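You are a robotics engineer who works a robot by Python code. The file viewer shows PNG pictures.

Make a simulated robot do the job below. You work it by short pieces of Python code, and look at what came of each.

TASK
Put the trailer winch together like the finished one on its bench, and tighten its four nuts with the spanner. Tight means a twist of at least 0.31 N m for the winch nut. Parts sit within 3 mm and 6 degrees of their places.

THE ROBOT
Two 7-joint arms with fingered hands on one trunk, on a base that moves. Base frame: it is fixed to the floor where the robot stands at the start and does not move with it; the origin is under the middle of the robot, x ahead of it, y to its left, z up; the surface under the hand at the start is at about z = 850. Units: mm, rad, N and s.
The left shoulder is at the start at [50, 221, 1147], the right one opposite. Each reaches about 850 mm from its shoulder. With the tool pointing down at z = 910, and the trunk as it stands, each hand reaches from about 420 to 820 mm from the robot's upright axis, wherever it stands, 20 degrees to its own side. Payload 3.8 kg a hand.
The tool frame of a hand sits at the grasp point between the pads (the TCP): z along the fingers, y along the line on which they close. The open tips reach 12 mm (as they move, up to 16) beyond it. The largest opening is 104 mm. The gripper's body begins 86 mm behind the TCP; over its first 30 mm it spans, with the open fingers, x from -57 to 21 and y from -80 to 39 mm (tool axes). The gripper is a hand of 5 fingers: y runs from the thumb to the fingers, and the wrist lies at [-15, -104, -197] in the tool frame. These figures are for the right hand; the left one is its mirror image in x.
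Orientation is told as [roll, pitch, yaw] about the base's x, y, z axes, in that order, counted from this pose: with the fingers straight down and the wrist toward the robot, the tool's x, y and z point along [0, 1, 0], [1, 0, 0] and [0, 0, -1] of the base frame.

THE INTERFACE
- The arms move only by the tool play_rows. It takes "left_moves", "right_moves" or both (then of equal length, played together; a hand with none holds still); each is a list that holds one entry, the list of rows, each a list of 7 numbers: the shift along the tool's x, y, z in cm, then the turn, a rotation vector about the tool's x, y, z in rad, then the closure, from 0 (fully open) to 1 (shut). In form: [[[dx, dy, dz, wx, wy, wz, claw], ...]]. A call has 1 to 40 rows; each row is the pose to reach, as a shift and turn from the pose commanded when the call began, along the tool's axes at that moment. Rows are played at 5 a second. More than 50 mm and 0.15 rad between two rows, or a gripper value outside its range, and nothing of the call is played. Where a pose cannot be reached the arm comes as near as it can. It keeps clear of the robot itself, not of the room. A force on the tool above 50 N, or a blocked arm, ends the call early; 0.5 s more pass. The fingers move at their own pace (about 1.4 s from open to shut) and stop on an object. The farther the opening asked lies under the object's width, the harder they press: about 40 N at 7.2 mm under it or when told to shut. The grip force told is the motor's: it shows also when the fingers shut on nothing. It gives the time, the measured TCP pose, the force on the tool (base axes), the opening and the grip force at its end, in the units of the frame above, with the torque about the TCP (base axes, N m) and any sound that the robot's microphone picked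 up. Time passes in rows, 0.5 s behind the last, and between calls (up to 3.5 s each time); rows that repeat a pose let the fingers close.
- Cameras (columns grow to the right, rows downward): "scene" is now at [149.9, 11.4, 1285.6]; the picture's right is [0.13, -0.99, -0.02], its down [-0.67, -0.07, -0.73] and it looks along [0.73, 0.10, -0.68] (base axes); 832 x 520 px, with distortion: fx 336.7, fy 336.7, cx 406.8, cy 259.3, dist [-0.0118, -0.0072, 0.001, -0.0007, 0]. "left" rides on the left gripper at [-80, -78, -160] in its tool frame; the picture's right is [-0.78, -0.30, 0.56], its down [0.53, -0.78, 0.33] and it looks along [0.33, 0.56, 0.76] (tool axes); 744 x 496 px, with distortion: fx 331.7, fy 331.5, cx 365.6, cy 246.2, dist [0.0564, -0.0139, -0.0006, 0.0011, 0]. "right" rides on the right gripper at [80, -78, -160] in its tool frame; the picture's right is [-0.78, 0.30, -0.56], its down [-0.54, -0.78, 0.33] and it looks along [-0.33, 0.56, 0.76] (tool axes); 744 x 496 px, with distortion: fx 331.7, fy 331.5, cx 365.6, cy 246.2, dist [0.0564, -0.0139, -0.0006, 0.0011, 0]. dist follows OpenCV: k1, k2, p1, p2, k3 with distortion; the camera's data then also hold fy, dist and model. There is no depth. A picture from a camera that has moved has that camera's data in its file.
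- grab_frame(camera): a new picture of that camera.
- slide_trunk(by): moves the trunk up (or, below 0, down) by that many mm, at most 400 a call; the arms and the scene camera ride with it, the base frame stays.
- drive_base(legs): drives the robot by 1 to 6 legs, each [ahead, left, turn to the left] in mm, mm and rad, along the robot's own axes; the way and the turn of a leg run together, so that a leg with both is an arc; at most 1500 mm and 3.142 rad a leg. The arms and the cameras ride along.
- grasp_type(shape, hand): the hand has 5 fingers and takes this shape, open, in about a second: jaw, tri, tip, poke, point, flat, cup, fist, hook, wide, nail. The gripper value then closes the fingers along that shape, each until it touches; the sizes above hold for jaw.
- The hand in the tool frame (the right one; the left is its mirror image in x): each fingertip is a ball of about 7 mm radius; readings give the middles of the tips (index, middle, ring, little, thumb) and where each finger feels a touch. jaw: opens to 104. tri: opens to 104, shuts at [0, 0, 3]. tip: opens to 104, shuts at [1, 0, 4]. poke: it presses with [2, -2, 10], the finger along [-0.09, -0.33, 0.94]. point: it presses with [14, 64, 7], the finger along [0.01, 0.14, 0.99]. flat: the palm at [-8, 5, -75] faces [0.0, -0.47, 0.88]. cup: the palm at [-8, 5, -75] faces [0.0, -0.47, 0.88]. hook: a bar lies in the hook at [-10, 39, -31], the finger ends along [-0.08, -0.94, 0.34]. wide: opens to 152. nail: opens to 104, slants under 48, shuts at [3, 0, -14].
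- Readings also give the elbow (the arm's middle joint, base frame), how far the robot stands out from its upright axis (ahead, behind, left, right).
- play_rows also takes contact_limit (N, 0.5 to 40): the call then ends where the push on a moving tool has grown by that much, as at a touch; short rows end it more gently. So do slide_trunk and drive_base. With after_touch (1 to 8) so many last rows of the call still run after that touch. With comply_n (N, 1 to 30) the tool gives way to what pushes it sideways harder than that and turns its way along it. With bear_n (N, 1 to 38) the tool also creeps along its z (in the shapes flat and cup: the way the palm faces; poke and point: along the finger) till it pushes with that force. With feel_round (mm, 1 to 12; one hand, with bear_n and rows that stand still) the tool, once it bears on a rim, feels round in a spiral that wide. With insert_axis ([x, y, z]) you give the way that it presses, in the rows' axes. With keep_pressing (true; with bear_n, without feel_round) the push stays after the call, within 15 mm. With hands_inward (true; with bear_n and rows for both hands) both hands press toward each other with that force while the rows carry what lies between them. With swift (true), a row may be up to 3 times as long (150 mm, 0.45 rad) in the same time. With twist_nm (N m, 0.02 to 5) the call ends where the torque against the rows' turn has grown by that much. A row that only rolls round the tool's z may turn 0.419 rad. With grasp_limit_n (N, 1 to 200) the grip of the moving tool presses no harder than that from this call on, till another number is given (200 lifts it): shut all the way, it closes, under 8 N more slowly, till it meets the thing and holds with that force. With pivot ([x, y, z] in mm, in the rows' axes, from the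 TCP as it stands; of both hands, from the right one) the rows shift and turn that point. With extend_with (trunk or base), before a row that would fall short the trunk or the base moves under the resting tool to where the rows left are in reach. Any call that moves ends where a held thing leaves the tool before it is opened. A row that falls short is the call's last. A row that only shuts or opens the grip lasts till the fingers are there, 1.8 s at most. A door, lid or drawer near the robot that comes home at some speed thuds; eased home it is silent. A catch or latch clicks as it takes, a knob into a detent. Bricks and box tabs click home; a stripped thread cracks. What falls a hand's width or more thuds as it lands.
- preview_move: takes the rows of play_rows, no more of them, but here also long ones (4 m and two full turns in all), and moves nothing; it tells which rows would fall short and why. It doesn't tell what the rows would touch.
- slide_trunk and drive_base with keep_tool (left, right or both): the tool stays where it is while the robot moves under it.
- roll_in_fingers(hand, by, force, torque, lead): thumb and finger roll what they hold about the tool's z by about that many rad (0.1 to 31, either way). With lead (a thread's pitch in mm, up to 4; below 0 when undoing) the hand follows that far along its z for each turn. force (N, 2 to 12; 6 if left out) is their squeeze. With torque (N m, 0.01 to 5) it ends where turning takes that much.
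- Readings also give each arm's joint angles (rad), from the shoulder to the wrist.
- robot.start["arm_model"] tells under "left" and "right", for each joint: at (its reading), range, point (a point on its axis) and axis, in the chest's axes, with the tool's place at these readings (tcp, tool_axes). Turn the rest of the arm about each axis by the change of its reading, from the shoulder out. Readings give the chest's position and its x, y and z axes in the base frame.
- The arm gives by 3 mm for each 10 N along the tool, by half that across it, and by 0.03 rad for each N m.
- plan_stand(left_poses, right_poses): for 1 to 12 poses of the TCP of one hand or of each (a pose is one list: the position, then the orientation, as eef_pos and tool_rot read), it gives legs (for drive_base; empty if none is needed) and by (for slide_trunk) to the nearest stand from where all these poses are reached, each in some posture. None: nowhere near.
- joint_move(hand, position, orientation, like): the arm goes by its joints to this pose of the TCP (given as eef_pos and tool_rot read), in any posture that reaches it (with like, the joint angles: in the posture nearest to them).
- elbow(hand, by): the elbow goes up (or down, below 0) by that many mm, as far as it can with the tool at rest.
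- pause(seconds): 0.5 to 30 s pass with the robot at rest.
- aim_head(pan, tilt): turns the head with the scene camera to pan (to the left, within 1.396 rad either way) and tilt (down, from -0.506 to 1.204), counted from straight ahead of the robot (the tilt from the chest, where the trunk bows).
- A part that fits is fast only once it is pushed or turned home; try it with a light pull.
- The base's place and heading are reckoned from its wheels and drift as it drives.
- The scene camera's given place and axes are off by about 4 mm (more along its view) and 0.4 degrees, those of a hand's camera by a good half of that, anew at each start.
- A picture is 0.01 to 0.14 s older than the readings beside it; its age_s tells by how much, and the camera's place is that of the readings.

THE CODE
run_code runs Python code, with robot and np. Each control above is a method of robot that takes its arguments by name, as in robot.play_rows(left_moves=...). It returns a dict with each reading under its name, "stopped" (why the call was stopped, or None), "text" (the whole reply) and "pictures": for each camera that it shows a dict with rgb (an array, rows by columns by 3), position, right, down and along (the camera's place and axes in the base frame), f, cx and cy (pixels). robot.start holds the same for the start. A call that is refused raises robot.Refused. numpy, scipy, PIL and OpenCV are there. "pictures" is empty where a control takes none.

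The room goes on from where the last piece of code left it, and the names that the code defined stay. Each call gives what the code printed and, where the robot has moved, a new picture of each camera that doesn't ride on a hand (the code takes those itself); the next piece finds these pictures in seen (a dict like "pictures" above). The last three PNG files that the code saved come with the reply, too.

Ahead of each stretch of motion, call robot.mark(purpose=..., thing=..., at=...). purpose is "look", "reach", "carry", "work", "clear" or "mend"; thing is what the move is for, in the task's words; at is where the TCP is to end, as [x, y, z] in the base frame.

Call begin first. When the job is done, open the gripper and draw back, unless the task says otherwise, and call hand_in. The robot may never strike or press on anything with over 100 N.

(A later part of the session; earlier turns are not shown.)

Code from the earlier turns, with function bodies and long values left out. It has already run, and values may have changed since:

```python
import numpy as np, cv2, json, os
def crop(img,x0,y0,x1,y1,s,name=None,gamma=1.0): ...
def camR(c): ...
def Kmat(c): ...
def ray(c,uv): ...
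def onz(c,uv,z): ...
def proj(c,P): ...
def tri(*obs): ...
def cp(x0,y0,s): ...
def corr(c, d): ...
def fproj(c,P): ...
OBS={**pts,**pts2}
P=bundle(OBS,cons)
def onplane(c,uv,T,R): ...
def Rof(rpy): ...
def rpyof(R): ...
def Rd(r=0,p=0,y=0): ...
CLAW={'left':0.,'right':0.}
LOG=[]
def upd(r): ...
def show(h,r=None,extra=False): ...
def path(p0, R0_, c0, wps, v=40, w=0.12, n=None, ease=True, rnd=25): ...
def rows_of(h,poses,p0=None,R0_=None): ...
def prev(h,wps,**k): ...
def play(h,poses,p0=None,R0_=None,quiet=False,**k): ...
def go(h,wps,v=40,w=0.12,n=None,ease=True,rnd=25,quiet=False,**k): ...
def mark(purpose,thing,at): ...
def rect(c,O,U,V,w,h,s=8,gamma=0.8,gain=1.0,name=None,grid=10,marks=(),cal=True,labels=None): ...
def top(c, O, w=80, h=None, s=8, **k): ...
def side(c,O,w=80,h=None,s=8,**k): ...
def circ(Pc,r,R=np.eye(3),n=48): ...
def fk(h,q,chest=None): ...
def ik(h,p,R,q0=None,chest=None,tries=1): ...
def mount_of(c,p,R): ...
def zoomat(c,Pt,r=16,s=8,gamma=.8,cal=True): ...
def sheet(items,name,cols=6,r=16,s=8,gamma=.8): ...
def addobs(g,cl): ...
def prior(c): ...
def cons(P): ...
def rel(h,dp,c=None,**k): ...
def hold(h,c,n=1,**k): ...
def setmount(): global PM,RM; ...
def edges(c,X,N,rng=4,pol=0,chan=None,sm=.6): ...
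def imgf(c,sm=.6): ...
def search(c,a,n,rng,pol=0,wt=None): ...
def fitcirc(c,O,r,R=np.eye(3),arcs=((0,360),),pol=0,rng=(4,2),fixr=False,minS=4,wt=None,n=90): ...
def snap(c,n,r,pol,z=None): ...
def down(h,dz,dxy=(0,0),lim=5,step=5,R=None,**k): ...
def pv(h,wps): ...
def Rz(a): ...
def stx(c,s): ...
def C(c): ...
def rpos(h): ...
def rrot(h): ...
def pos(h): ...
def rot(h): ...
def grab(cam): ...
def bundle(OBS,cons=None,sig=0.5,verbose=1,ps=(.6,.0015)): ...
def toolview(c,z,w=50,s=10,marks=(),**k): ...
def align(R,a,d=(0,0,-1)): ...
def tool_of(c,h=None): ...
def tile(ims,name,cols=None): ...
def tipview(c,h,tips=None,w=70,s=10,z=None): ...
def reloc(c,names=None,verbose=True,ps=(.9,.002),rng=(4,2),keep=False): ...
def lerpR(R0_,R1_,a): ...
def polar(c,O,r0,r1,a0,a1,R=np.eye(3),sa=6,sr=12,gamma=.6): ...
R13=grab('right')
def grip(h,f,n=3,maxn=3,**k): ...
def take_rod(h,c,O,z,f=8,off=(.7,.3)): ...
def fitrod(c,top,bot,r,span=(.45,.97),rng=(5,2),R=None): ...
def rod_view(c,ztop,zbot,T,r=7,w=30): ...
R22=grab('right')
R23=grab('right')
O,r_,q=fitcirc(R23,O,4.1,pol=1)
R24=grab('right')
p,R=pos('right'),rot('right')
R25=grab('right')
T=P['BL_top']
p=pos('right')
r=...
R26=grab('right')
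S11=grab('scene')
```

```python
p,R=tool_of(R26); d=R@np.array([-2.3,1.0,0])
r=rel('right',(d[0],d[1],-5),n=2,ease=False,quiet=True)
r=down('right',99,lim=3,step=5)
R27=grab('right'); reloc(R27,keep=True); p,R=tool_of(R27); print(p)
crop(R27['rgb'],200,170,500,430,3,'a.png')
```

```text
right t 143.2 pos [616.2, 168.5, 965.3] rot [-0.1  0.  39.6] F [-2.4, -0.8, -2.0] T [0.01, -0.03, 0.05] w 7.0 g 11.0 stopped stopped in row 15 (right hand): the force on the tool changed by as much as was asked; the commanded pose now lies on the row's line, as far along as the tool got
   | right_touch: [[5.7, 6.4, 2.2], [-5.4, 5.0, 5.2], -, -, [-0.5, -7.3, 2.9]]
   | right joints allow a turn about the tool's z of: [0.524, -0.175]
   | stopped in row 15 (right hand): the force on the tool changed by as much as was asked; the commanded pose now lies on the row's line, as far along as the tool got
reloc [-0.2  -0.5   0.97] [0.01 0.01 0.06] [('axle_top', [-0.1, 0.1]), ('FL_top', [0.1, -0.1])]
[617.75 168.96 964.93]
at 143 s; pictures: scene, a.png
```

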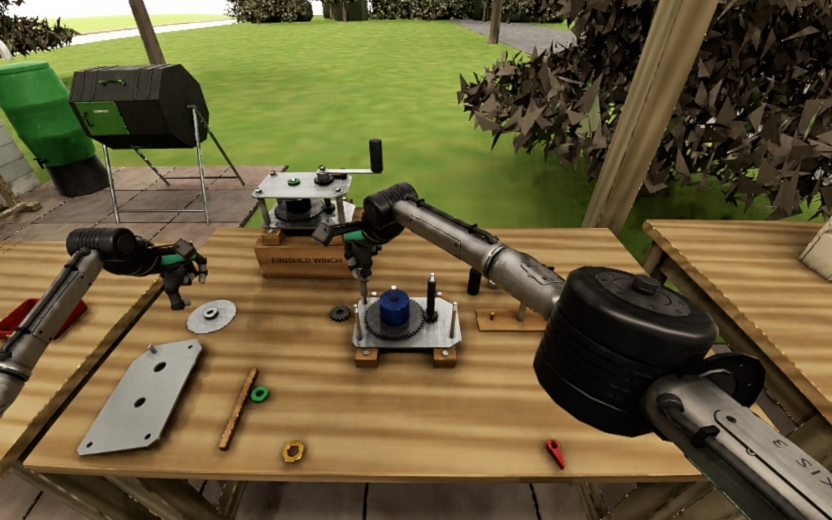

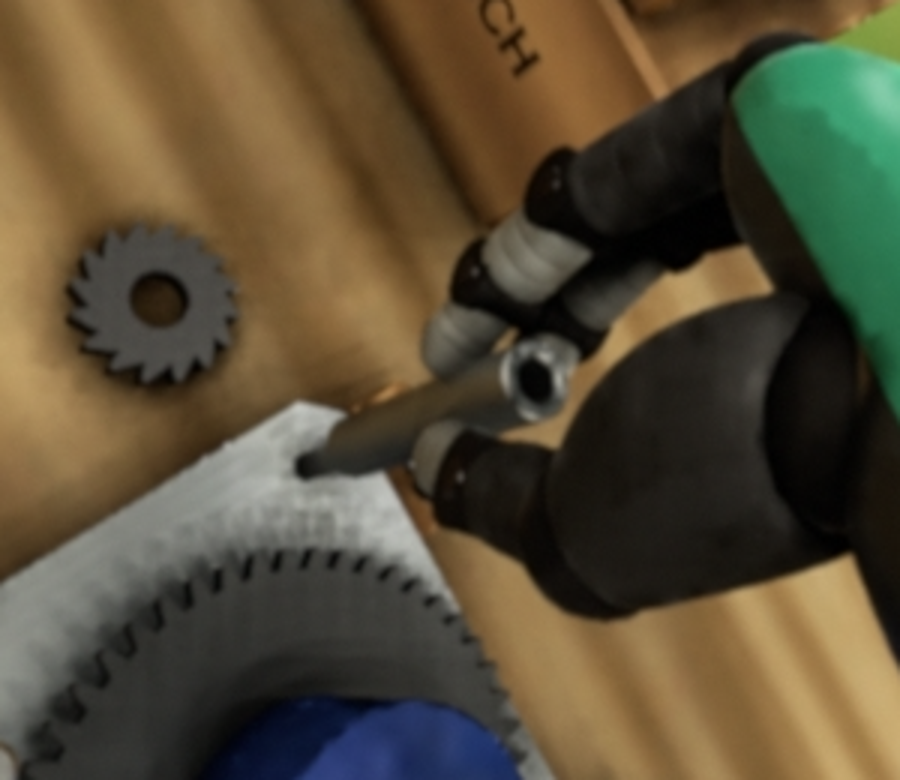

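```python
p,R=pos('right'),rot('right')
r=play('right',[(p+[-1.1,-.4,-z],R,1) for z in (4,9,14,19,24,28,31)],contact_limit=5.5)
print(r['right_eef_pos'][2])
if r['right_eef_pos'][2]<941:
    mark('clear','spacer',(T[0],T[1],1000))
    r=hold('right',.68,1,quiet=True)
    Sp=P['sp2']; mark('reach','spacer',(Sp[0],Sp[1],908)); p=pos('right')
    r=go('right',[(p+[0,0,62],None,.68),(p+[12,-40,100],Rd(0,0,34),None),((640,-90,1035),Rd(0,0,8),None),((Sp[0]-1,Sp[1]-1,1000),Rd(0,0,3),None),((Sp[0]-1,Sp[1]-1,951),None,.66)],v=40,rnd=15)
    R28=grab('right'); p,R=tool_of(R28)
    O,r_,q=fitcirc(R28,Sp-[0,0,.5],4.1,pol=1); print(O,r_,q,p)
    tile([top(R28,Sp,40,s=12,grid=5,marks=[circ(O,r_)])],'a.png')
```

```text
right t 145.4 pos [616.7, 165.9, 938.5] rot [-0.2 -0.1 39.6] F [-0.5, -0.3, 0.7] T [-0.02, -0.03, 0.0] w 6.9 g 11.0 stopped stopped in row 7 (right hand): the force on the tool changed by as much as was asked; the commanded pose now lies on the row's line, as far along as the tool got
   | right_touch: [[6.0, 5.8, 3.5], [-5.3, 6.1, 5.7], -, -, [0.0, -6.3, 3.8]]
   | right joints allow a turn about the tool's z of: [0.524, 0.0]
   | stopped in row 7 (right hand): the force on the tool changed by as much as was asked; the commanded pose now lies on the row's line, as far along as the tool got
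938.5
right t 150.7 pos [639.6, -162.0, 952.3] rot [ 0.3 -0.1  3.4] F [-0.2, 0.2, -0.4] T [-0.01, 0.01, 0.0] w 32.8 g 0.1 stopped None
   | right joints allow a turn about the tool's z of: [1.396, -1.222]
[ 640.56 -162.33  929.39] 4.207012600576191 (90, 82, 0.13) [ 639.67 -161.7   952.02]
at 151 s; pictures: scene, a.png
```

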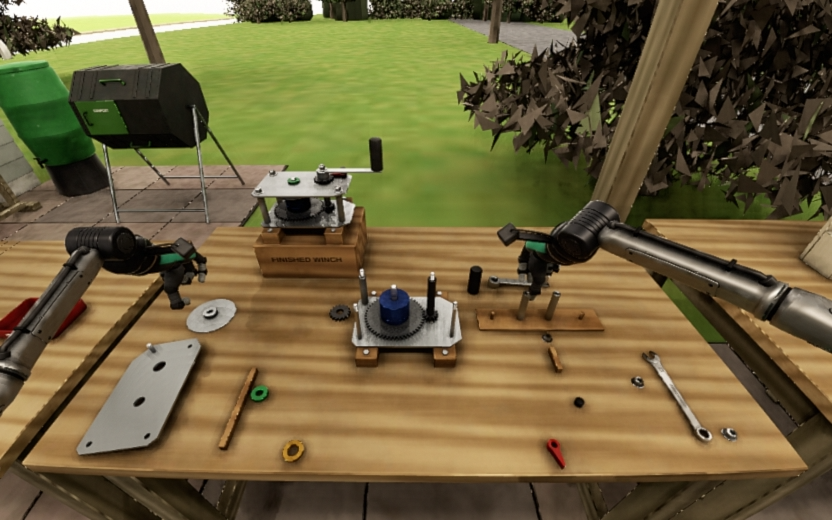

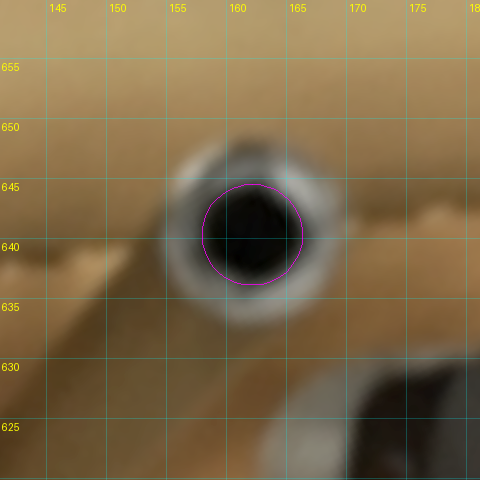

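```python
r=take_rod('right',R28,O,908,f=11,off=(.3,.5))
R29=grab('right')
T=P['FL_top']; mark('carry','spacer',(T[0],T[1],936))
p,R=pos('right'),rot('right')
r=play('right',[(p+[0,0,z],R,1) for z in (2,6,11,17,23,29)]); show('right',r,True)
R30=grab('right')
tile([toolview(R29,-21.8,90,7),toolview(R30,-21.8,90,7)],'a.png')
```

```text
right t 154.1 pos [639.7, -162.7, 905.7] rot [0.4 0.1 3.4] F [1.1, -0.2, 0.0] T [-0.03, 0.03, 0.02] w 6.8 g 7.7 stopped None
   | left_mean force: [-0.24, -0.03, 0.01]
   | right_mean force: [0.01, -0.05, 0.26]
   | right_touch: [[6.3, 7.6, 4.3], [-5.4, 7.0, 4.5], -, -, [0.3, -4.4, 2.4]]
   | right joints allow a turn about the tool's z of: [1.396, -1.222]
   tips [[8.2, 10.7, 4.2], [-8.7, 9.3, 3.9], [-25.3, -8.6, -59.6], [-36.4, -7.6, -65.9], [0.6, -11.1, 3.1]] q [1.312, 0.611, -1.529, 1.276, 0.899, -0.874, 0.836]
right t 155.7 pos [639.6, -162.9, 935.5] rot [0.4 0.1 3.4] F [-1.2, 0.1, 0.1] T [0.01, -0.01, -0.03] w 5.8 g 11.1 stopped None
   | right_touch: [[5.9, 7.0, 3.5], [-4.7, 8.3, 4.9], -, -, [0.1, -4.7, 2.9]]
   | right joints allow a turn about the tool's z of: [1.396, -1.222]
right t 155.7 pos [639.6, -162.9, 935.5] rot [0.4 0.1 3.4] F [-1.2, 0.1, 0.1] T [0.01, -0.01, -0.03] w 5.8 g 11.1 stopped None
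   | right_touch: [[5.9, 7.0, 3.5], [-4.7, 8.3, 4.9], -, -, [0.1, -4.7, 2.9]]
   | right joints allow a turn about the tool's z of: [1.396, -1.222]
   tips [[8.2, 10.7, 4.2], [-8.0, 10.1, 3.7], [-25.0, -4.1, -66.1], [-37.2, -5.2, -70.6], [0.0, -10.0, 3.6]] q [1.349, 0.634, -1.501, 1.321, 0.927, -0.932, 0.819]
at 156 s; pictures: scene, a.png
```

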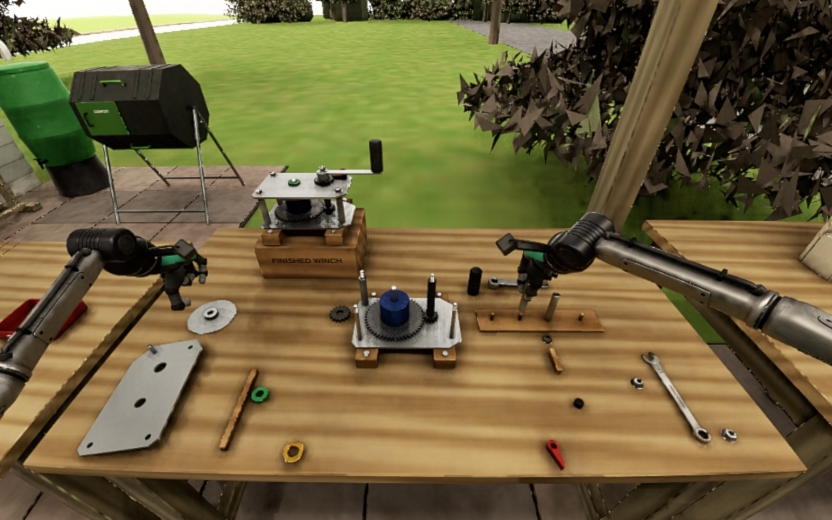

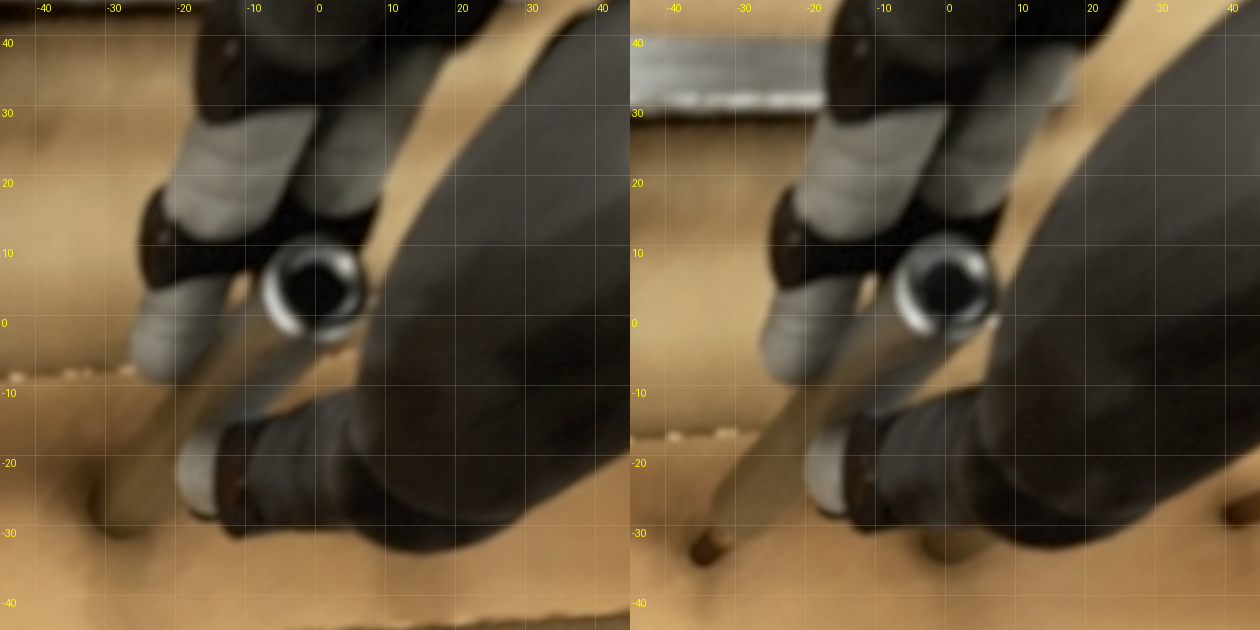

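```python
p=pos('right')
r=go('right',[(p+[-30,30,95],Rd(0,0,8),None),((535,20,1042),Rd(0,0,22),None),((T[0],T[1]-30,1040),Rd(0,0,33),None),((T[0],T[1],1034),Rd(0,0,35),None)],v=30,rnd=20); show('right',r,True)
R31=grab('right'); S12=grab('scene'); reloc(R31,keep=True)
tile(rod_view(R31,-23.3,49.5,T)+[rod_view(R29,-23.3,49.5,T)[1],side(S12,T+[0,0,20],50,80,6)],'a.png')
```

```text
right t 159.4 pos [523.2, 157.5, 1033.0] rot [ 0.1  0.1 34.7] F [0.1, -0.2, -1.0] T [0.0, -0.01, 0.0] w 5.4 g 10.9 stopped None
   | right_touch: [[6.2, 7.4, 3.5], [-4.5, 6.9, 5.2], -, -, [-0.1, -5.2, 3.9]]
   | right joints allow a turn about the tool's z of: [1.222, -1.222]
right t 159.4 pos [523.2, 157.5, 1033.0] rot [ 0.1  0.1 34.7] F [0.1, -0.2, -1.0] T [0.0, -0.01, 0.0] w 5.4 g 10.9 stopped None
   | right_touch: [[6.2, 7.4, 3.5], [-4.5, 6.9, 5.2], -, -, [-0.1, -5.2, 3.9]]
   | right joints allow a turn about the tool's z of: [1.222, -1.222]
   tips [[8.7, 9.9, 4.0], [-8.0, 10.1, 3.7], [-25.0, -4.1, -66.1], [-37.2, -5.2, -70.6], [-0.5, -10.8, 2.4]] q [1.513, 0.087, -1.496, 1.353, 1.037, -1.11, 0.742]
reloc [-1.12 -0.22  0.09] [-0.07 -0.01  0.25] [('boltFL', [-0.4, -0.6]), ('boltBL', [0.4, 1.2])]
top [ -0.03   2.67 -22.8 ] 4.16 (87, 50, 0.5)  stud in tool [-0.59 -2.12 58.93]
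top [  0.44   2.16 -22.8 ] 4.72 (80, 56, 0.24)  stud in tool [ 326.67 -100.57  -66.02]
at 159 s; pictures: scene, a.png
```

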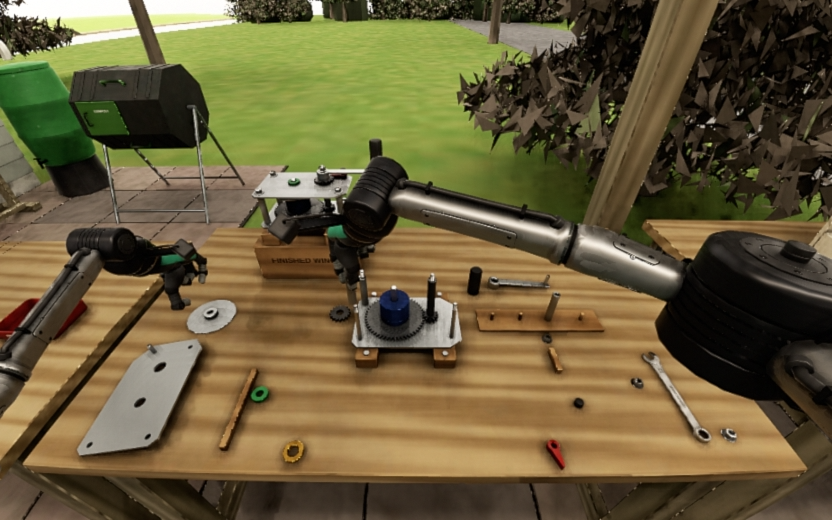

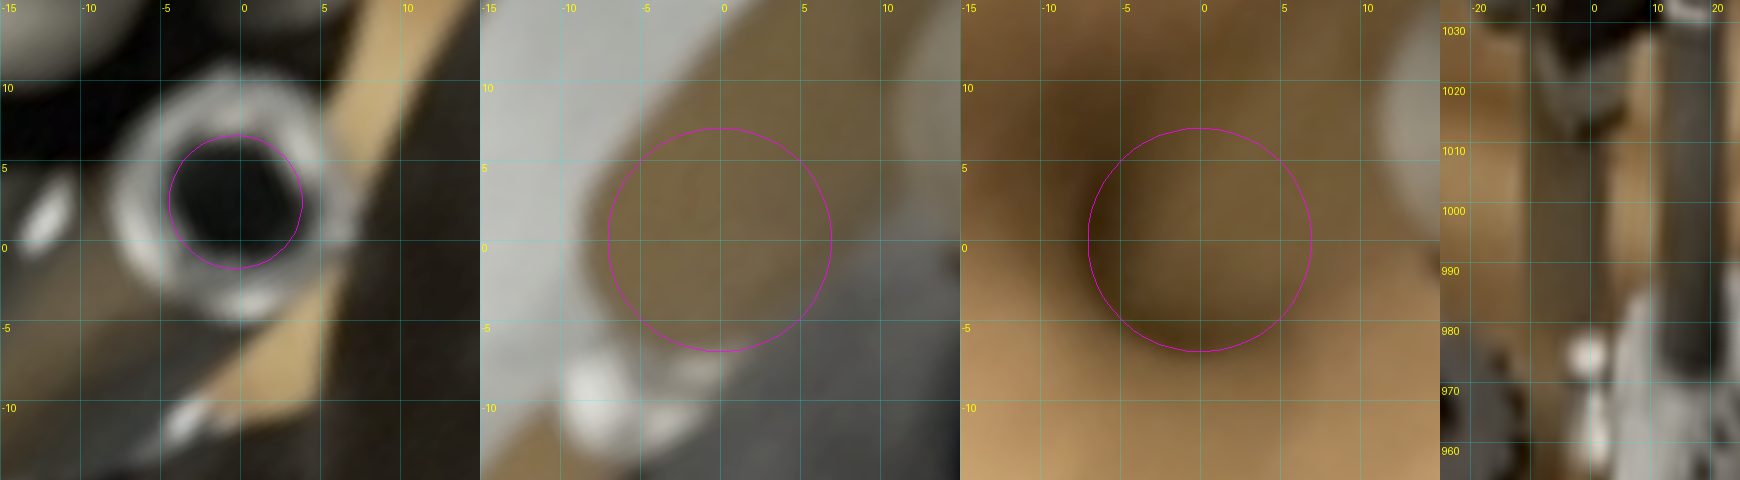

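```python
def sil(c,top,bot,r):
    top=np.array(top,float);bot=np.array(bot,float);u=np.cross(bot-top,bot-C(c)['position']);u/=np.linalg.norm(u)
    return [np.array([top+r*u,bot+r*u]),np.array([top-r*u,bot-r*u])]
ms=sum([sil(R31,P[n+'_top'],P[n+'_top']-[0,0,89],4) for n in('FL','BL')],[])+[circ(P['FL_top'],3),circ(P['BL_top'],3),circ(P['boltFL'],4.7),circ(P['boltBL'],4.7),circ(P['axle_top'],4.4)]
p,R=tool_of(R31)
rect(R31,p+R@[15,0,59],-R[:,0],R[:,1],150,110,10,marks=ms,labels=(-15,0),name='a.png',grid=0)
top(R13,(580,75,884.8),260,170,6,name='b.png',grid=10)
```

```text
at 159 s; pictures: a.png, b.png
```

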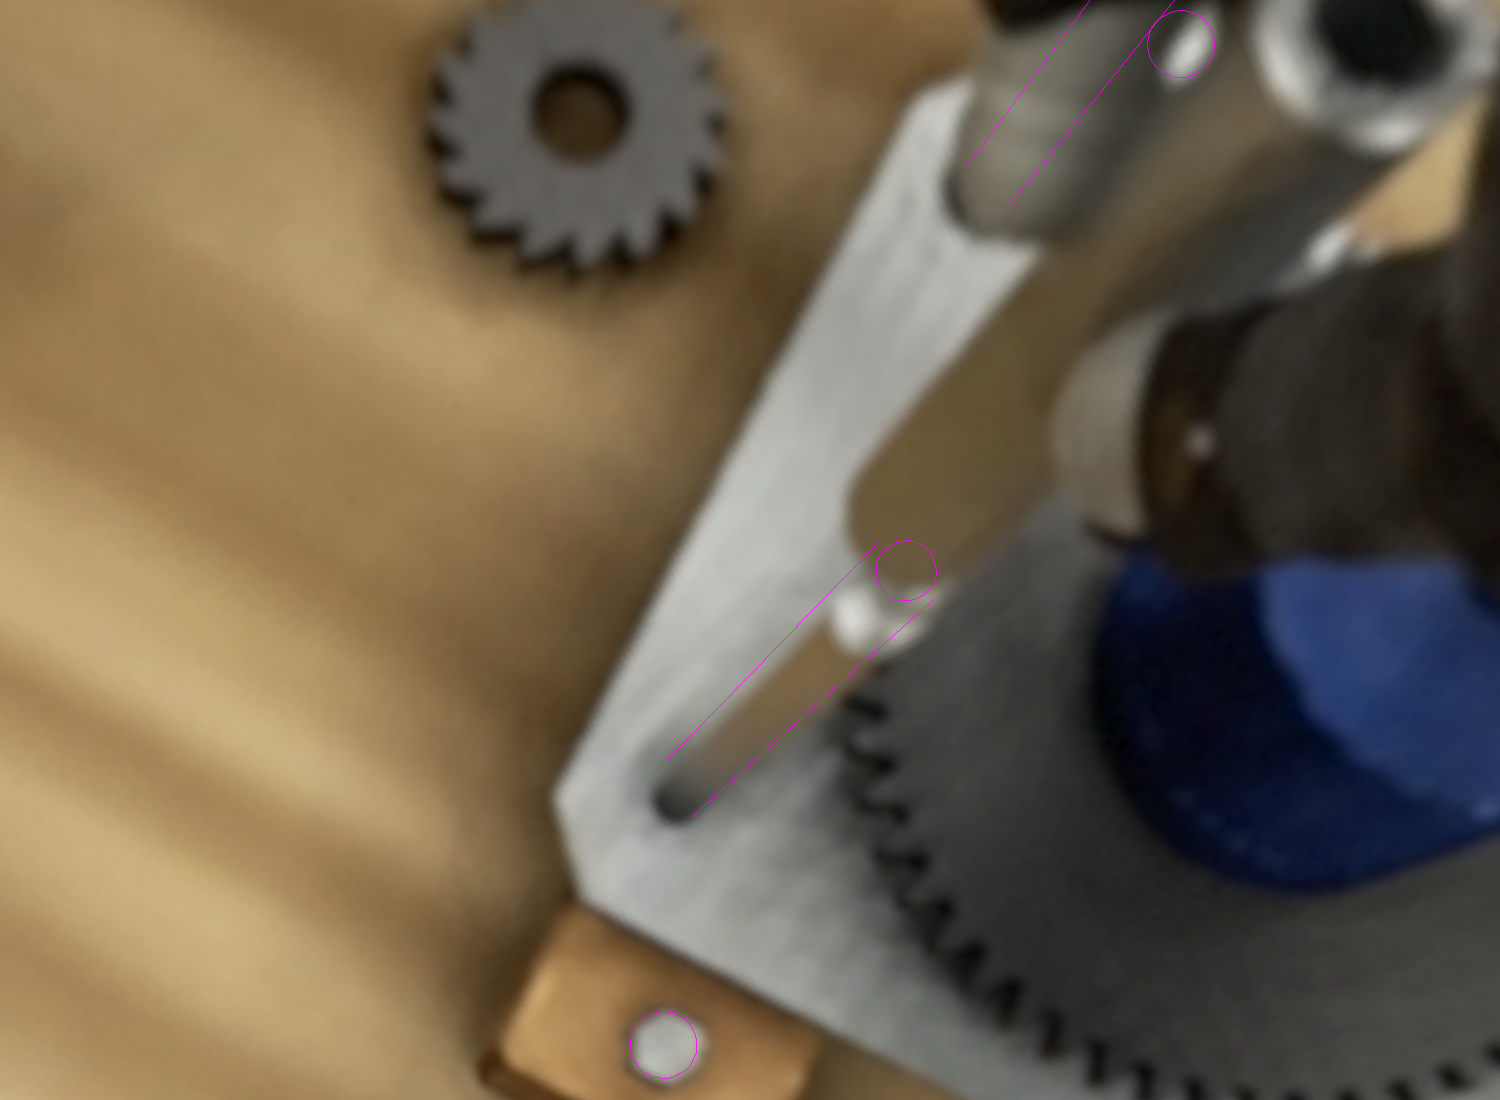

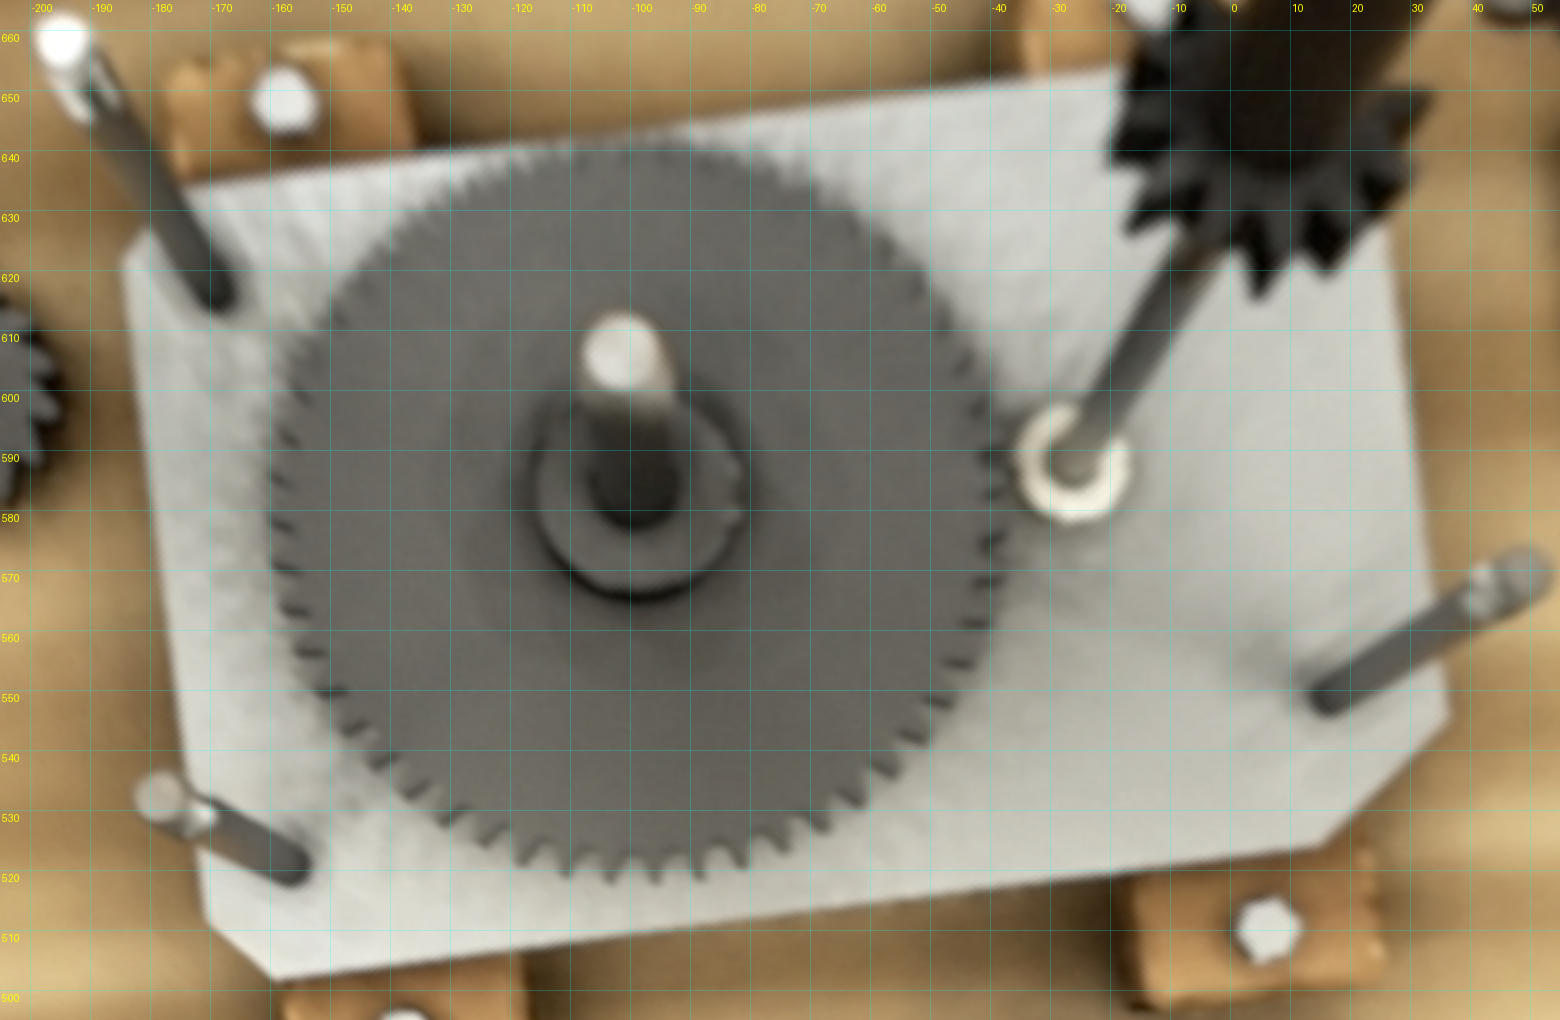

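```python
def unobs(c):
    for n in OBS: OBS[n]=[o for o in OBS[n] if o[0] is not c]
unobs(R31); unobs(R26)
def insert_rod(h,b,t,stud,depth,lim=4.5,gap=4,maxtilt=4):
    """b,t: bottom and top of the held rod in tool axes; stud: its top in tool axes"""
    p,R=pos(h),rot(h); b=np.array(b,float); Sx=p+R@np.array(stud,float); Rn=align(R,b-np.array(t,float))
    q=Sx+[0,0,gap]-Rn@b
    r=go(h,[(q,Rn,None)],n=3,ease=False,quiet=True)
    n=int(np.ceil((depth+gap+3)/5)); p=pos(h); R=rot(h)
    r=play(h,[(p-[0,0,(depth+gap+3)*(i+1)/n],R,1) for i in range(n)],contact_limit=lim)
    print('went',p[2]-pos(h)[2],'of',depth+gap); return p[2]-pos(h)[2]-(depth+gap)
e=insert_rod('right',(1.9,.3,49.5),(.3,2.8,-23.3),(-1.1,-2.6,58.9),89)
```

```text
right t 165.3 pos [519.3, 154.4, 934.4] rot [-1.5 -2.1 34.7] F [0.1, 0.2, -0.6] T [-0.02, -0.01, 0.0] w 5.4 g 11.1 stopped stopped in row 20 (right hand): the force on the tool changed by as much as was asked; the commanded pose now lies on the row's line, as far along as the tool got
   | right_touch: [[6.0, 7.0, 3.8], [-4.9, 6.8, 4.7], -, -, [0.0, -5.1, 3.5]]
   | right joints allow a turn about the tool's z of: [1.222, -1.222]
   | stopped in row 20 (right hand): the force on the tool changed by as much as was asked; the commanded pose now lies on the row's line, as far along as the tool got
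went 92.80000000000007 of 93
at 165 s; pictures: scene
```

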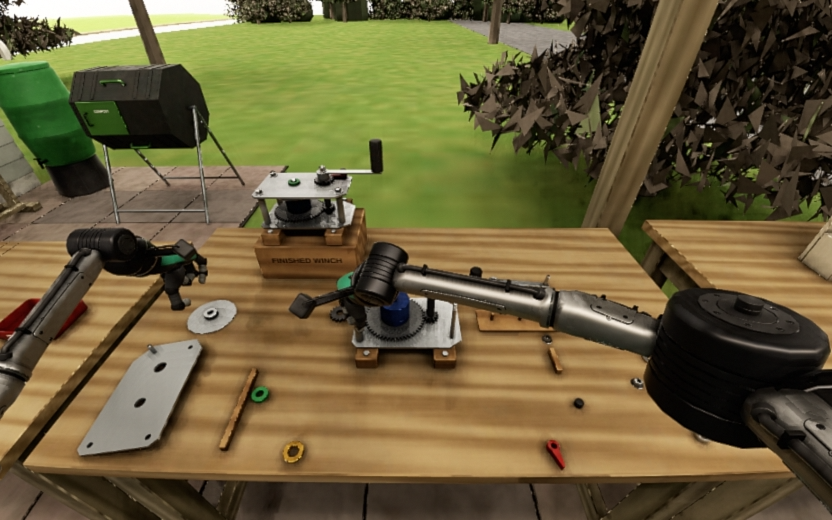

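```python
mark('clear','spacer',(T[0],T[1],1000))
r=hold('right',.68,1,quiet=True)
Sp=P['sp3']; mark('reach','spacer',(Sp[0],Sp[1],908)); p=pos('right')
r=go('right',[(p+[0,0,62],None,.68),(p+[3,-40,100],Rd(0,0,30),None),((560,-80,1035),Rd(0,0,10),None),((Sp[0]-3,Sp[1]-1,995),Rd(0,0,0),None),((Sp[0]-1,Sp[1]-1,951),None,.66)],v=42,rnd=15)
R32=grab('right'); p,R=tool_of(R32)
O,r_,q=fitcirc(R32,Sp-[0,0,.5],4.1,pol=1); print(O,r_,q,p)
if q[1]>60 and np.linalg.norm(O-Sp)<3.5:
    r=take_rod('right',R32,O,908,f=11,off=(.3,.5))
    R33=grab('right')
    T=P['FR_top']; mark('carry','spacer',(T[0],T[1],936))
    p,R=pos('right'),rot('right')
    r=play('right',[(p+[0,0,z],R,1) for z in (2,6,11,17,23,29)]); show('right',r,True)
    R34=grab('right')
    tile([toolview(R33,-21.8,90,6),toolview(R34,-21.8,90,6)],'a.png')
```

```text
right t 170.7 pos [646.7, -220.9, 951.0] rot [-0.2  0.1  0.2] F [0.7, 0.3, 0.3] T [0.0, 0.0, -0.01] w 34.4 g 0.1 stopped None
   | right joints allow a turn about the tool's z of: [1.396, -1.222]
[ 646.87 -220.94  929.31] 4.2514781364532235 (90, 84, 0.2) [ 646.8  -221.28  950.84]
right t 174.5 pos [646.8, -222.0, 908.3] rot [-0.2  0.1  0.2] F [-0.1, -1.3, 0.0] T [0.0, -0.05, 0.01] w 5.3 g 11.3 stopped None
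   | left_mean force: [-0.22, 0.08, -0.1]
   | right_mean force: [0.04, 0.02, 0.1]
   | right_touch: [[6.7, 5.7, 3.9], [-5.3, 7.6, 3.6], -, -, [0.2, -5.1, 2.8]]
   | right joints allow a turn about the tool's z of: [1.396, -1.047]
   tips [[8.6, 9.4, 3.7], [-8.8, 9.5, 4.4], [-24.4, -7.6, -63.3], [-36.1, -7.5, -69.5], [0.2, -11.2, 2.9]] q [1.304, 0.695, -1.496, 1.253, 0.937, -0.86, 0.766]
right t 176.1 pos [645.9, -221.9, 939.7] rot [-0.2  0.1  0.2] F [0.8, -0.2, -1.1] T [0.01, 0.01, 0.0] w 5.4 g 11.2 stopped None
   | right_touch: [[5.0, 6.8, 4.1], [-4.5, 6.6, 4.6], -, -, [1.1, -5.2, 2.8]]
   | right joints allow a turn about the tool's z of: [1.396, -1.222]
right t 176.1 pos [645.9, -221.9, 939.7] rot [-0.2  0.1  0.2] F [0.8, -0.2, -1.1] T [0.01, 0.01, 0.0] w 5.4 g 11.2 stopped None
   | right_touch: [[5.0, 6.8, 4.1], [-4.5, 6.6, 4.6], -, -, [1.1, -5.2, 2.8]]
   | right joints allow a turn about the tool's z of: [1.396, -1.222]
   tips [[8.6, 9.4, 3.7], [-8.8, 9.5, 4.4], [-25.9, -4.5, -66.0], [-35.8, -5.9, -70.3], [0.2, -11.2, 2.9]] q [1.339, 0.721, -1.47, 1.302, 0.96, -0.92, 0.752]
at 176 s; pictures: scene, a.png
```

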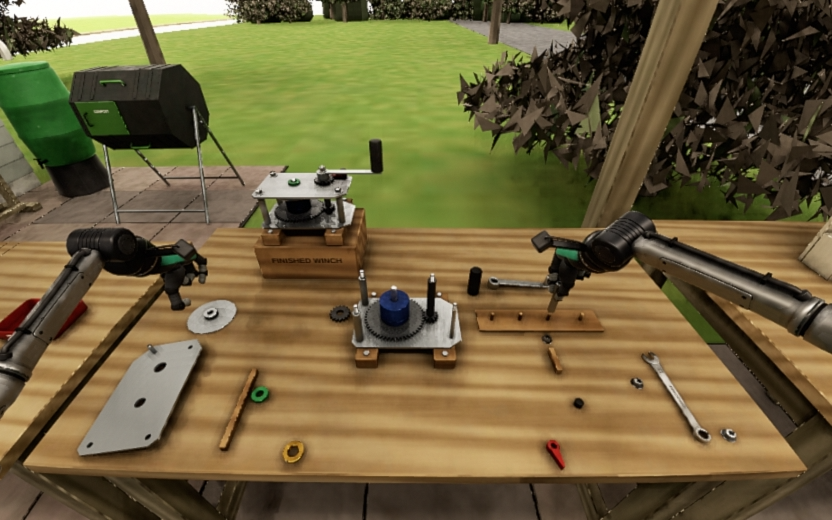

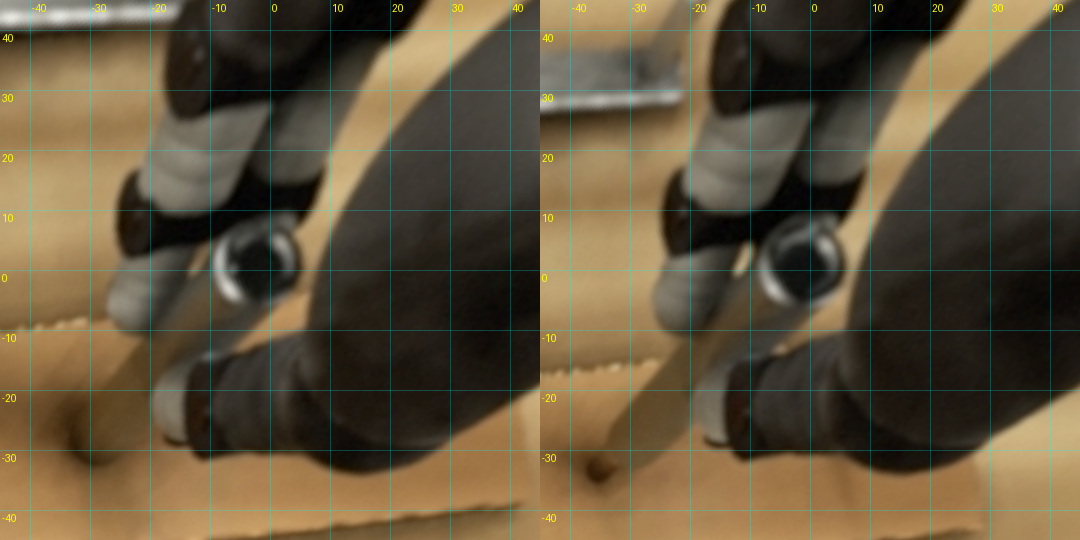

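```python
p=pos('right')
r=go('right',[(p+[-40,60,90],Rd(0,0,-3),None),((T[0]+4,T[1]-30,1040),Rd(0,0,-8),None),((T[0]-1,T[1]-1,1035),Rd(0,0,-8),None)],v=30,rnd=20); show('right',r,True)
R35=grab('right'); S13=grab('scene'); reloc(R35,['axle_top','pin_top','FL_top','BL_top','boltFL','boltFR'],keep=True)
tile(rod_view(R35,-21.5,51.3,T)+[rod_view(R33,-21.5,51.3,T)[1],side(S13,T+[0,0,20],50,80,6)],'a.png')
```

```text
right t 178.9 pos [548.3, -16.7, 1034.2] rot [-0.2  0.1 -8.1] F [0.4, 0.6, -0.9] T [-0.04, -0.02, -0.04] w 5.4 g 11.0 stopped None
   | right_touch: [[4.6, 7.0, 3.8], [-5.2, 6.9, 3.4], -, -, [-0.1, -6.8, 3.1]]
   | right joints allow a turn about the tool's z of: [1.571, -2.443]
right t 178.9 pos [548.3, -16.7, 1034.2] rot [-0.2  0.1 -8.1] F [0.4, 0.6, -0.9] T [-0.04, -0.02, -0.04] w 5.4 g 11.0 stopped None
   | right_touch: [[4.6, 7.0, 3.8], [-5.2, 6.9, 3.4], -, -, [-0.1, -6.8, 3.1]]
   | right joints allow a turn about the tool's z of: [1.571, -2.443]
   tips [[8.6, 9.4, 3.7], [-8.8, 9.5, 4.4], [-25.9, -4.5, -66.0], [-35.8, -5.9, -70.3], [0.2, -11.2, 2.9]] q [1.492, 0.424, -1.475, 1.644, 0.829, -1.485, 1.365]
reloc [-0.2   0.15  1.06] [0.03 0.03 0.04] [('axle_top', [0.2, 0.4]), ('pin_top', [-0.3, 0.0]), ('BL_top', [0.1, -0.2]), ('boltFL', [-0.1, -0.1]), ('boltFR', [0.2, -0.2])]
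top [  1.54   1.19 -21.  ] 4.59 (86, 62, 0.32)  stud in tool [ 1.06  0.09 59.26]
top [  1.76   0.38 -21.  ] 4.7 (77, 52, 0.4)  stud in tool [205.34 -97.65 -65.15]
at 179 s; pictures: scene, a.png
```

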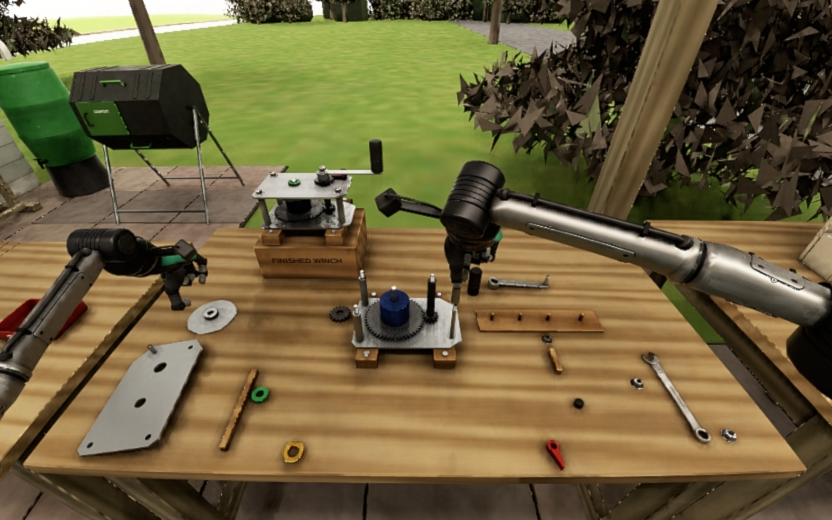

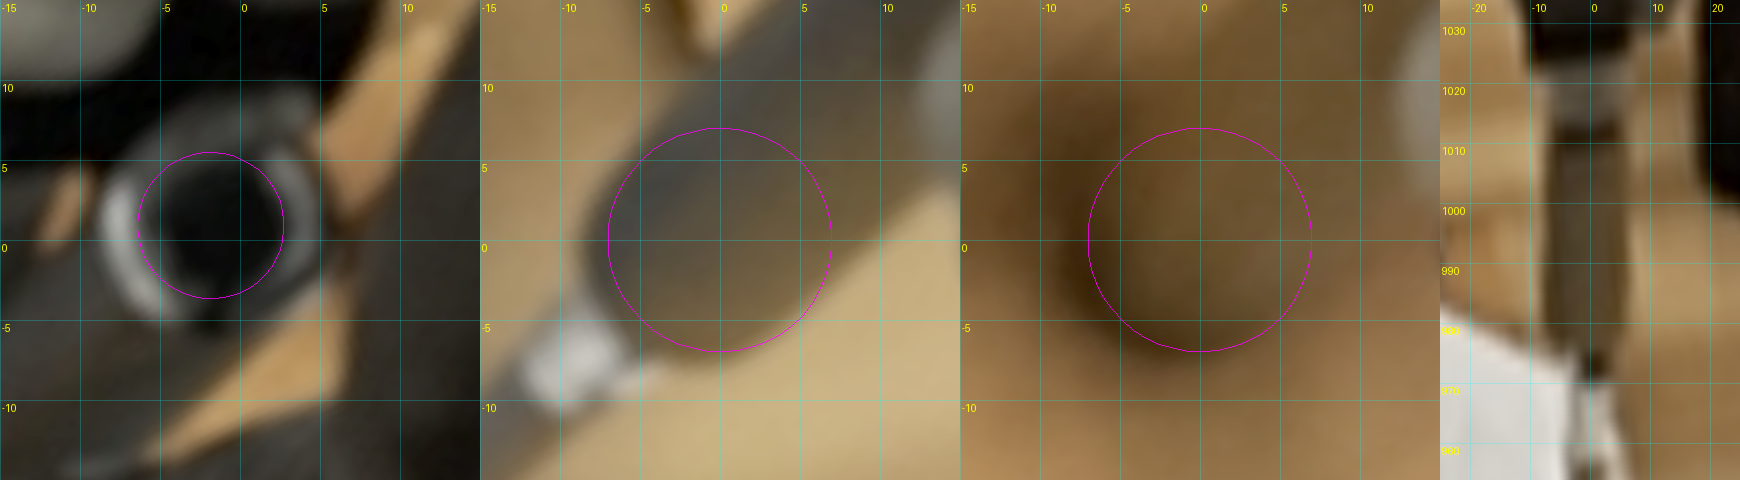

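```python
e=insert_rod('right',(1.9,-.6,51.3),(1.4,1.2,-21.5),(1.06,.09,59.3),89)
if abs(e)<4:
    mark('clear','spacer',(560,-170,1020))
    r=hold('right',.68,1,quiet=True); p=pos('right')
    r=go('right',[(p+[0,0,58],None,.68),(p+[0,-30,85],None,None),((560,-170,1020),Rd(0,0,0),None)],v=36,rnd=15)
    R36=grab('right')
```

```text
right t 184.4 pos [547.6, -18.0, 938.4] rot [-0.2 -1.3 -8.1] F [0.9, -0.6, 3.2] T [0.01, -0.01, -0.01] w 5.5 g 11.5 stopped None
   | right_touch: [[5.2, 5.9, 3.9], [-4.4, 6.9, 4.9], -, -, [-0.5, -6.1, 2.5]]
   | right joints allow a turn about the tool's z of: [1.571, -2.269]
went 91.19999999999993 of 93
right t 188.3 pos [558.3, -170.0, 1018.4] rot [ 0.  -0.4 -0.2] F [0.1, -0.1, 0.3] T [0.0, -0.03, -0.05] w 32.9 g 0.1 stopped None
   | right joints allow a turn about the tool's z of: [2.443, -2.443]
at 188 s; pictures: scene
```

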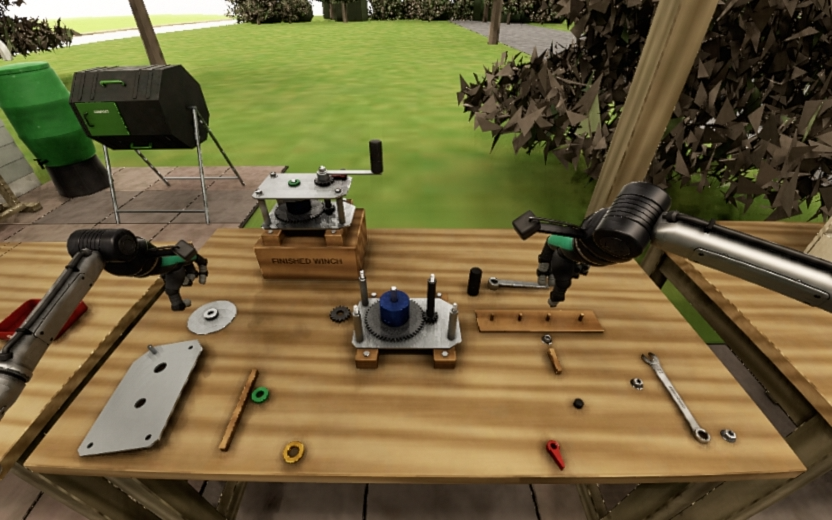

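```python
Fl=P['flange']; mark('reach','flange',(Fl[0],Fl[1],865))
r=upd(robot.grasp_type(shape='tri',hand='left')); CLAW['left']=0
r=go('left',[((Fl[0]+.5,Fl[1],890),Rd(0,0,10),.55)],n=4)
L23=grab('left'); p,R=tool_of(L23)
O,r_,q=fitcirc(L23,Fl-[0,0,.5],6.4,pol=1); print(O,r_,q,p)
O2,r2,q=fitcirc(L23,Fl-[0,0,11],50,arcs=((-200,-20),)); print(O2,r2,q)
tile([top(L23,Fl,120,s=6,marks=[circ(O,r_),circ(O2,r2)])],'a.png')
```

```text
left t 190.5 pos [565.1, 503.9, 887.4] rot [-0.2  0.3  9.9] F [0.8, 0.2, 0.1] T [-0.02, 0.02, 0.01] w 53.3 g 0.0 stopped None
   | left joints allow a turn about the tool's z of: [0.873, -1.745]
[564.04 503.7  862.7 ] 6.41339813340863 (90, 76, 0.27) [565.18 503.76 888.53]
[563.88 503.76 852.2 ] 49.2680614940358 (44, 30, 0.34)
at 190 s; pictures: scene, a.png
```

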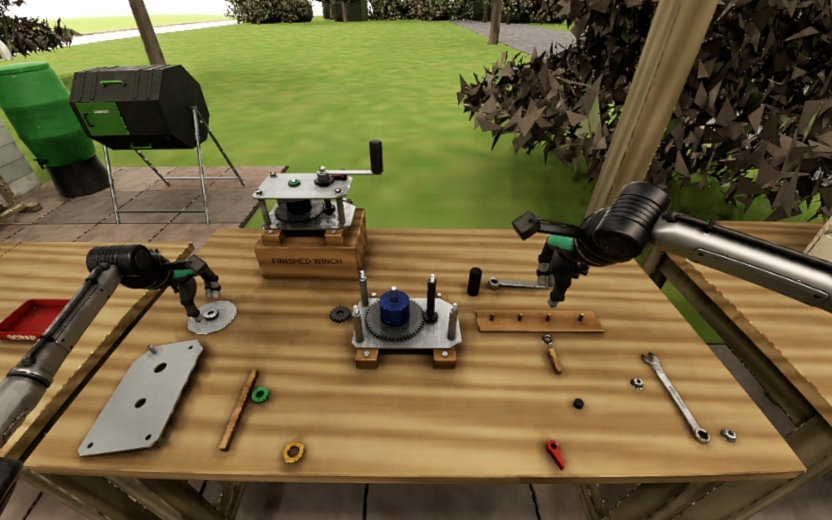

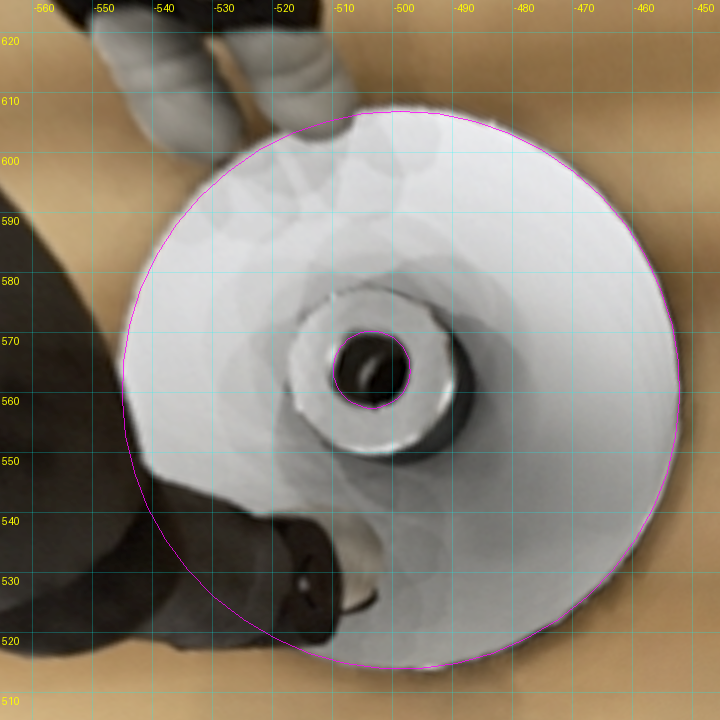

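```python
d=O-(p+R@[-.7,-1.5,0])
r=rel('left',(d[0],d[1],-17),c=.62,v=12,quiet=True)
r=down('left',10,lim=2.5,step=2)
r=grip('left',16,n=3)
L24=grab('left')
A_=P['axle_top']; mark('carry','flange',(A_[0],A_[1],959))
p,R=pos('left'),rot('left')
r=play('left',[(p+[0,0,z],R,1) for z in (3,9,17,26)]); show('left',r,True)
L25=grab('left'); tile([toolview(L24,1.5,120,6),toolview(L25,1.5,120,6)],'a.png')
```

```text
left t 193.6 pos [567.0, 506.7, 864.8] rot [-0.2  0.3  9.9] F [0.3, 0.1, 1.3] T [0.02, -0.03, -0.01] w 40.5 g 0.0 stopped stopped in row 5 (left hand): the force on the tool changed by as much as was asked; the commanded pose now lies on the row's line, as far along as the tool got
   | left_touch: [-, [13.8, 25.4, 12.1], -, -, -]
   | left joints allow a turn about the tool's z of: [0.698, -1.745]
   | stopped in row 5 (left hand): the force on the tool changed by as much as was asked; the commanded pose now lies on the row's line, as far along as the tool got
left t 195.6 pos [566.4, 506.8, 864.9] rot [-0.2  0.3  9.9] F [-0.2, 0.6, -0.1] T [0.03, -0.01, 0.05] w 19.7 g 16.4 stopped None
   | left_mean force: [-0.45, 0.47, 1.18]
   | left_touch: [[-8.4, 13.9, 3.7], [6.2, 11.0, 3.8], -, -, [-1.1, -14.2, 2.8]]
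   | right_mean force: [-0.09, -0.39, -0.18]
   | left joints allow a turn about the tool's z of: [0.698, -1.745]
   tips [[-8.9, 16.8, 4.2], [9.0, 14.2, 3.0], [24.8, -6.4, -63.1], [37.1, -7.2, -67.5], [-0.3, -19.7, 3.8]] q [0.49, 0.733, -0.096, 1.145, 0.731, -0.988, -0.049]
left t 196.9 pos [566.9, 505.1, 890.1] rot [-0.2  0.3  9.9] F [-0.2, 0.2, -1.3] T [0.01, 0.02, -0.01] w 19.6 g 15.8 stopped None
   | left_touch: [[-7.7, 12.9, 4.1], [6.5, 10.8, 4.5], -, -, [-0.7, -12.7, 2.6]]
   | left joints allow a turn about the tool's z of: [0.873, -1.745]
left t 196.9 pos [566.9, 505.1, 890.1] rot [-0.2  0.3  9.9] F [-0.2, 0.2, -1.3] T [0.01, 0.02, -0.01] w 19.6 g 15.8 stopped None
   | left_touch: [[-7.7, 12.9, 4.1], [6.5, 10.8, 4.5], -, -, [-0.7, -12.7, 2.6]]
   | left joints allow a turn about the tool's z of: [0.873, -1.745]
   tips [[-7.9, 18.4, 4.1], [9.0, 14.2, 3.0], [24.7, -3.9, -65.4], [36.2, -4.8, -71.4], [0.6, -18.2, 2.8]] q [0.494, 0.759, -0.084, 1.204, 0.735, -1.049, -0.023]
at 197 s; pictures: scene, a.png
```

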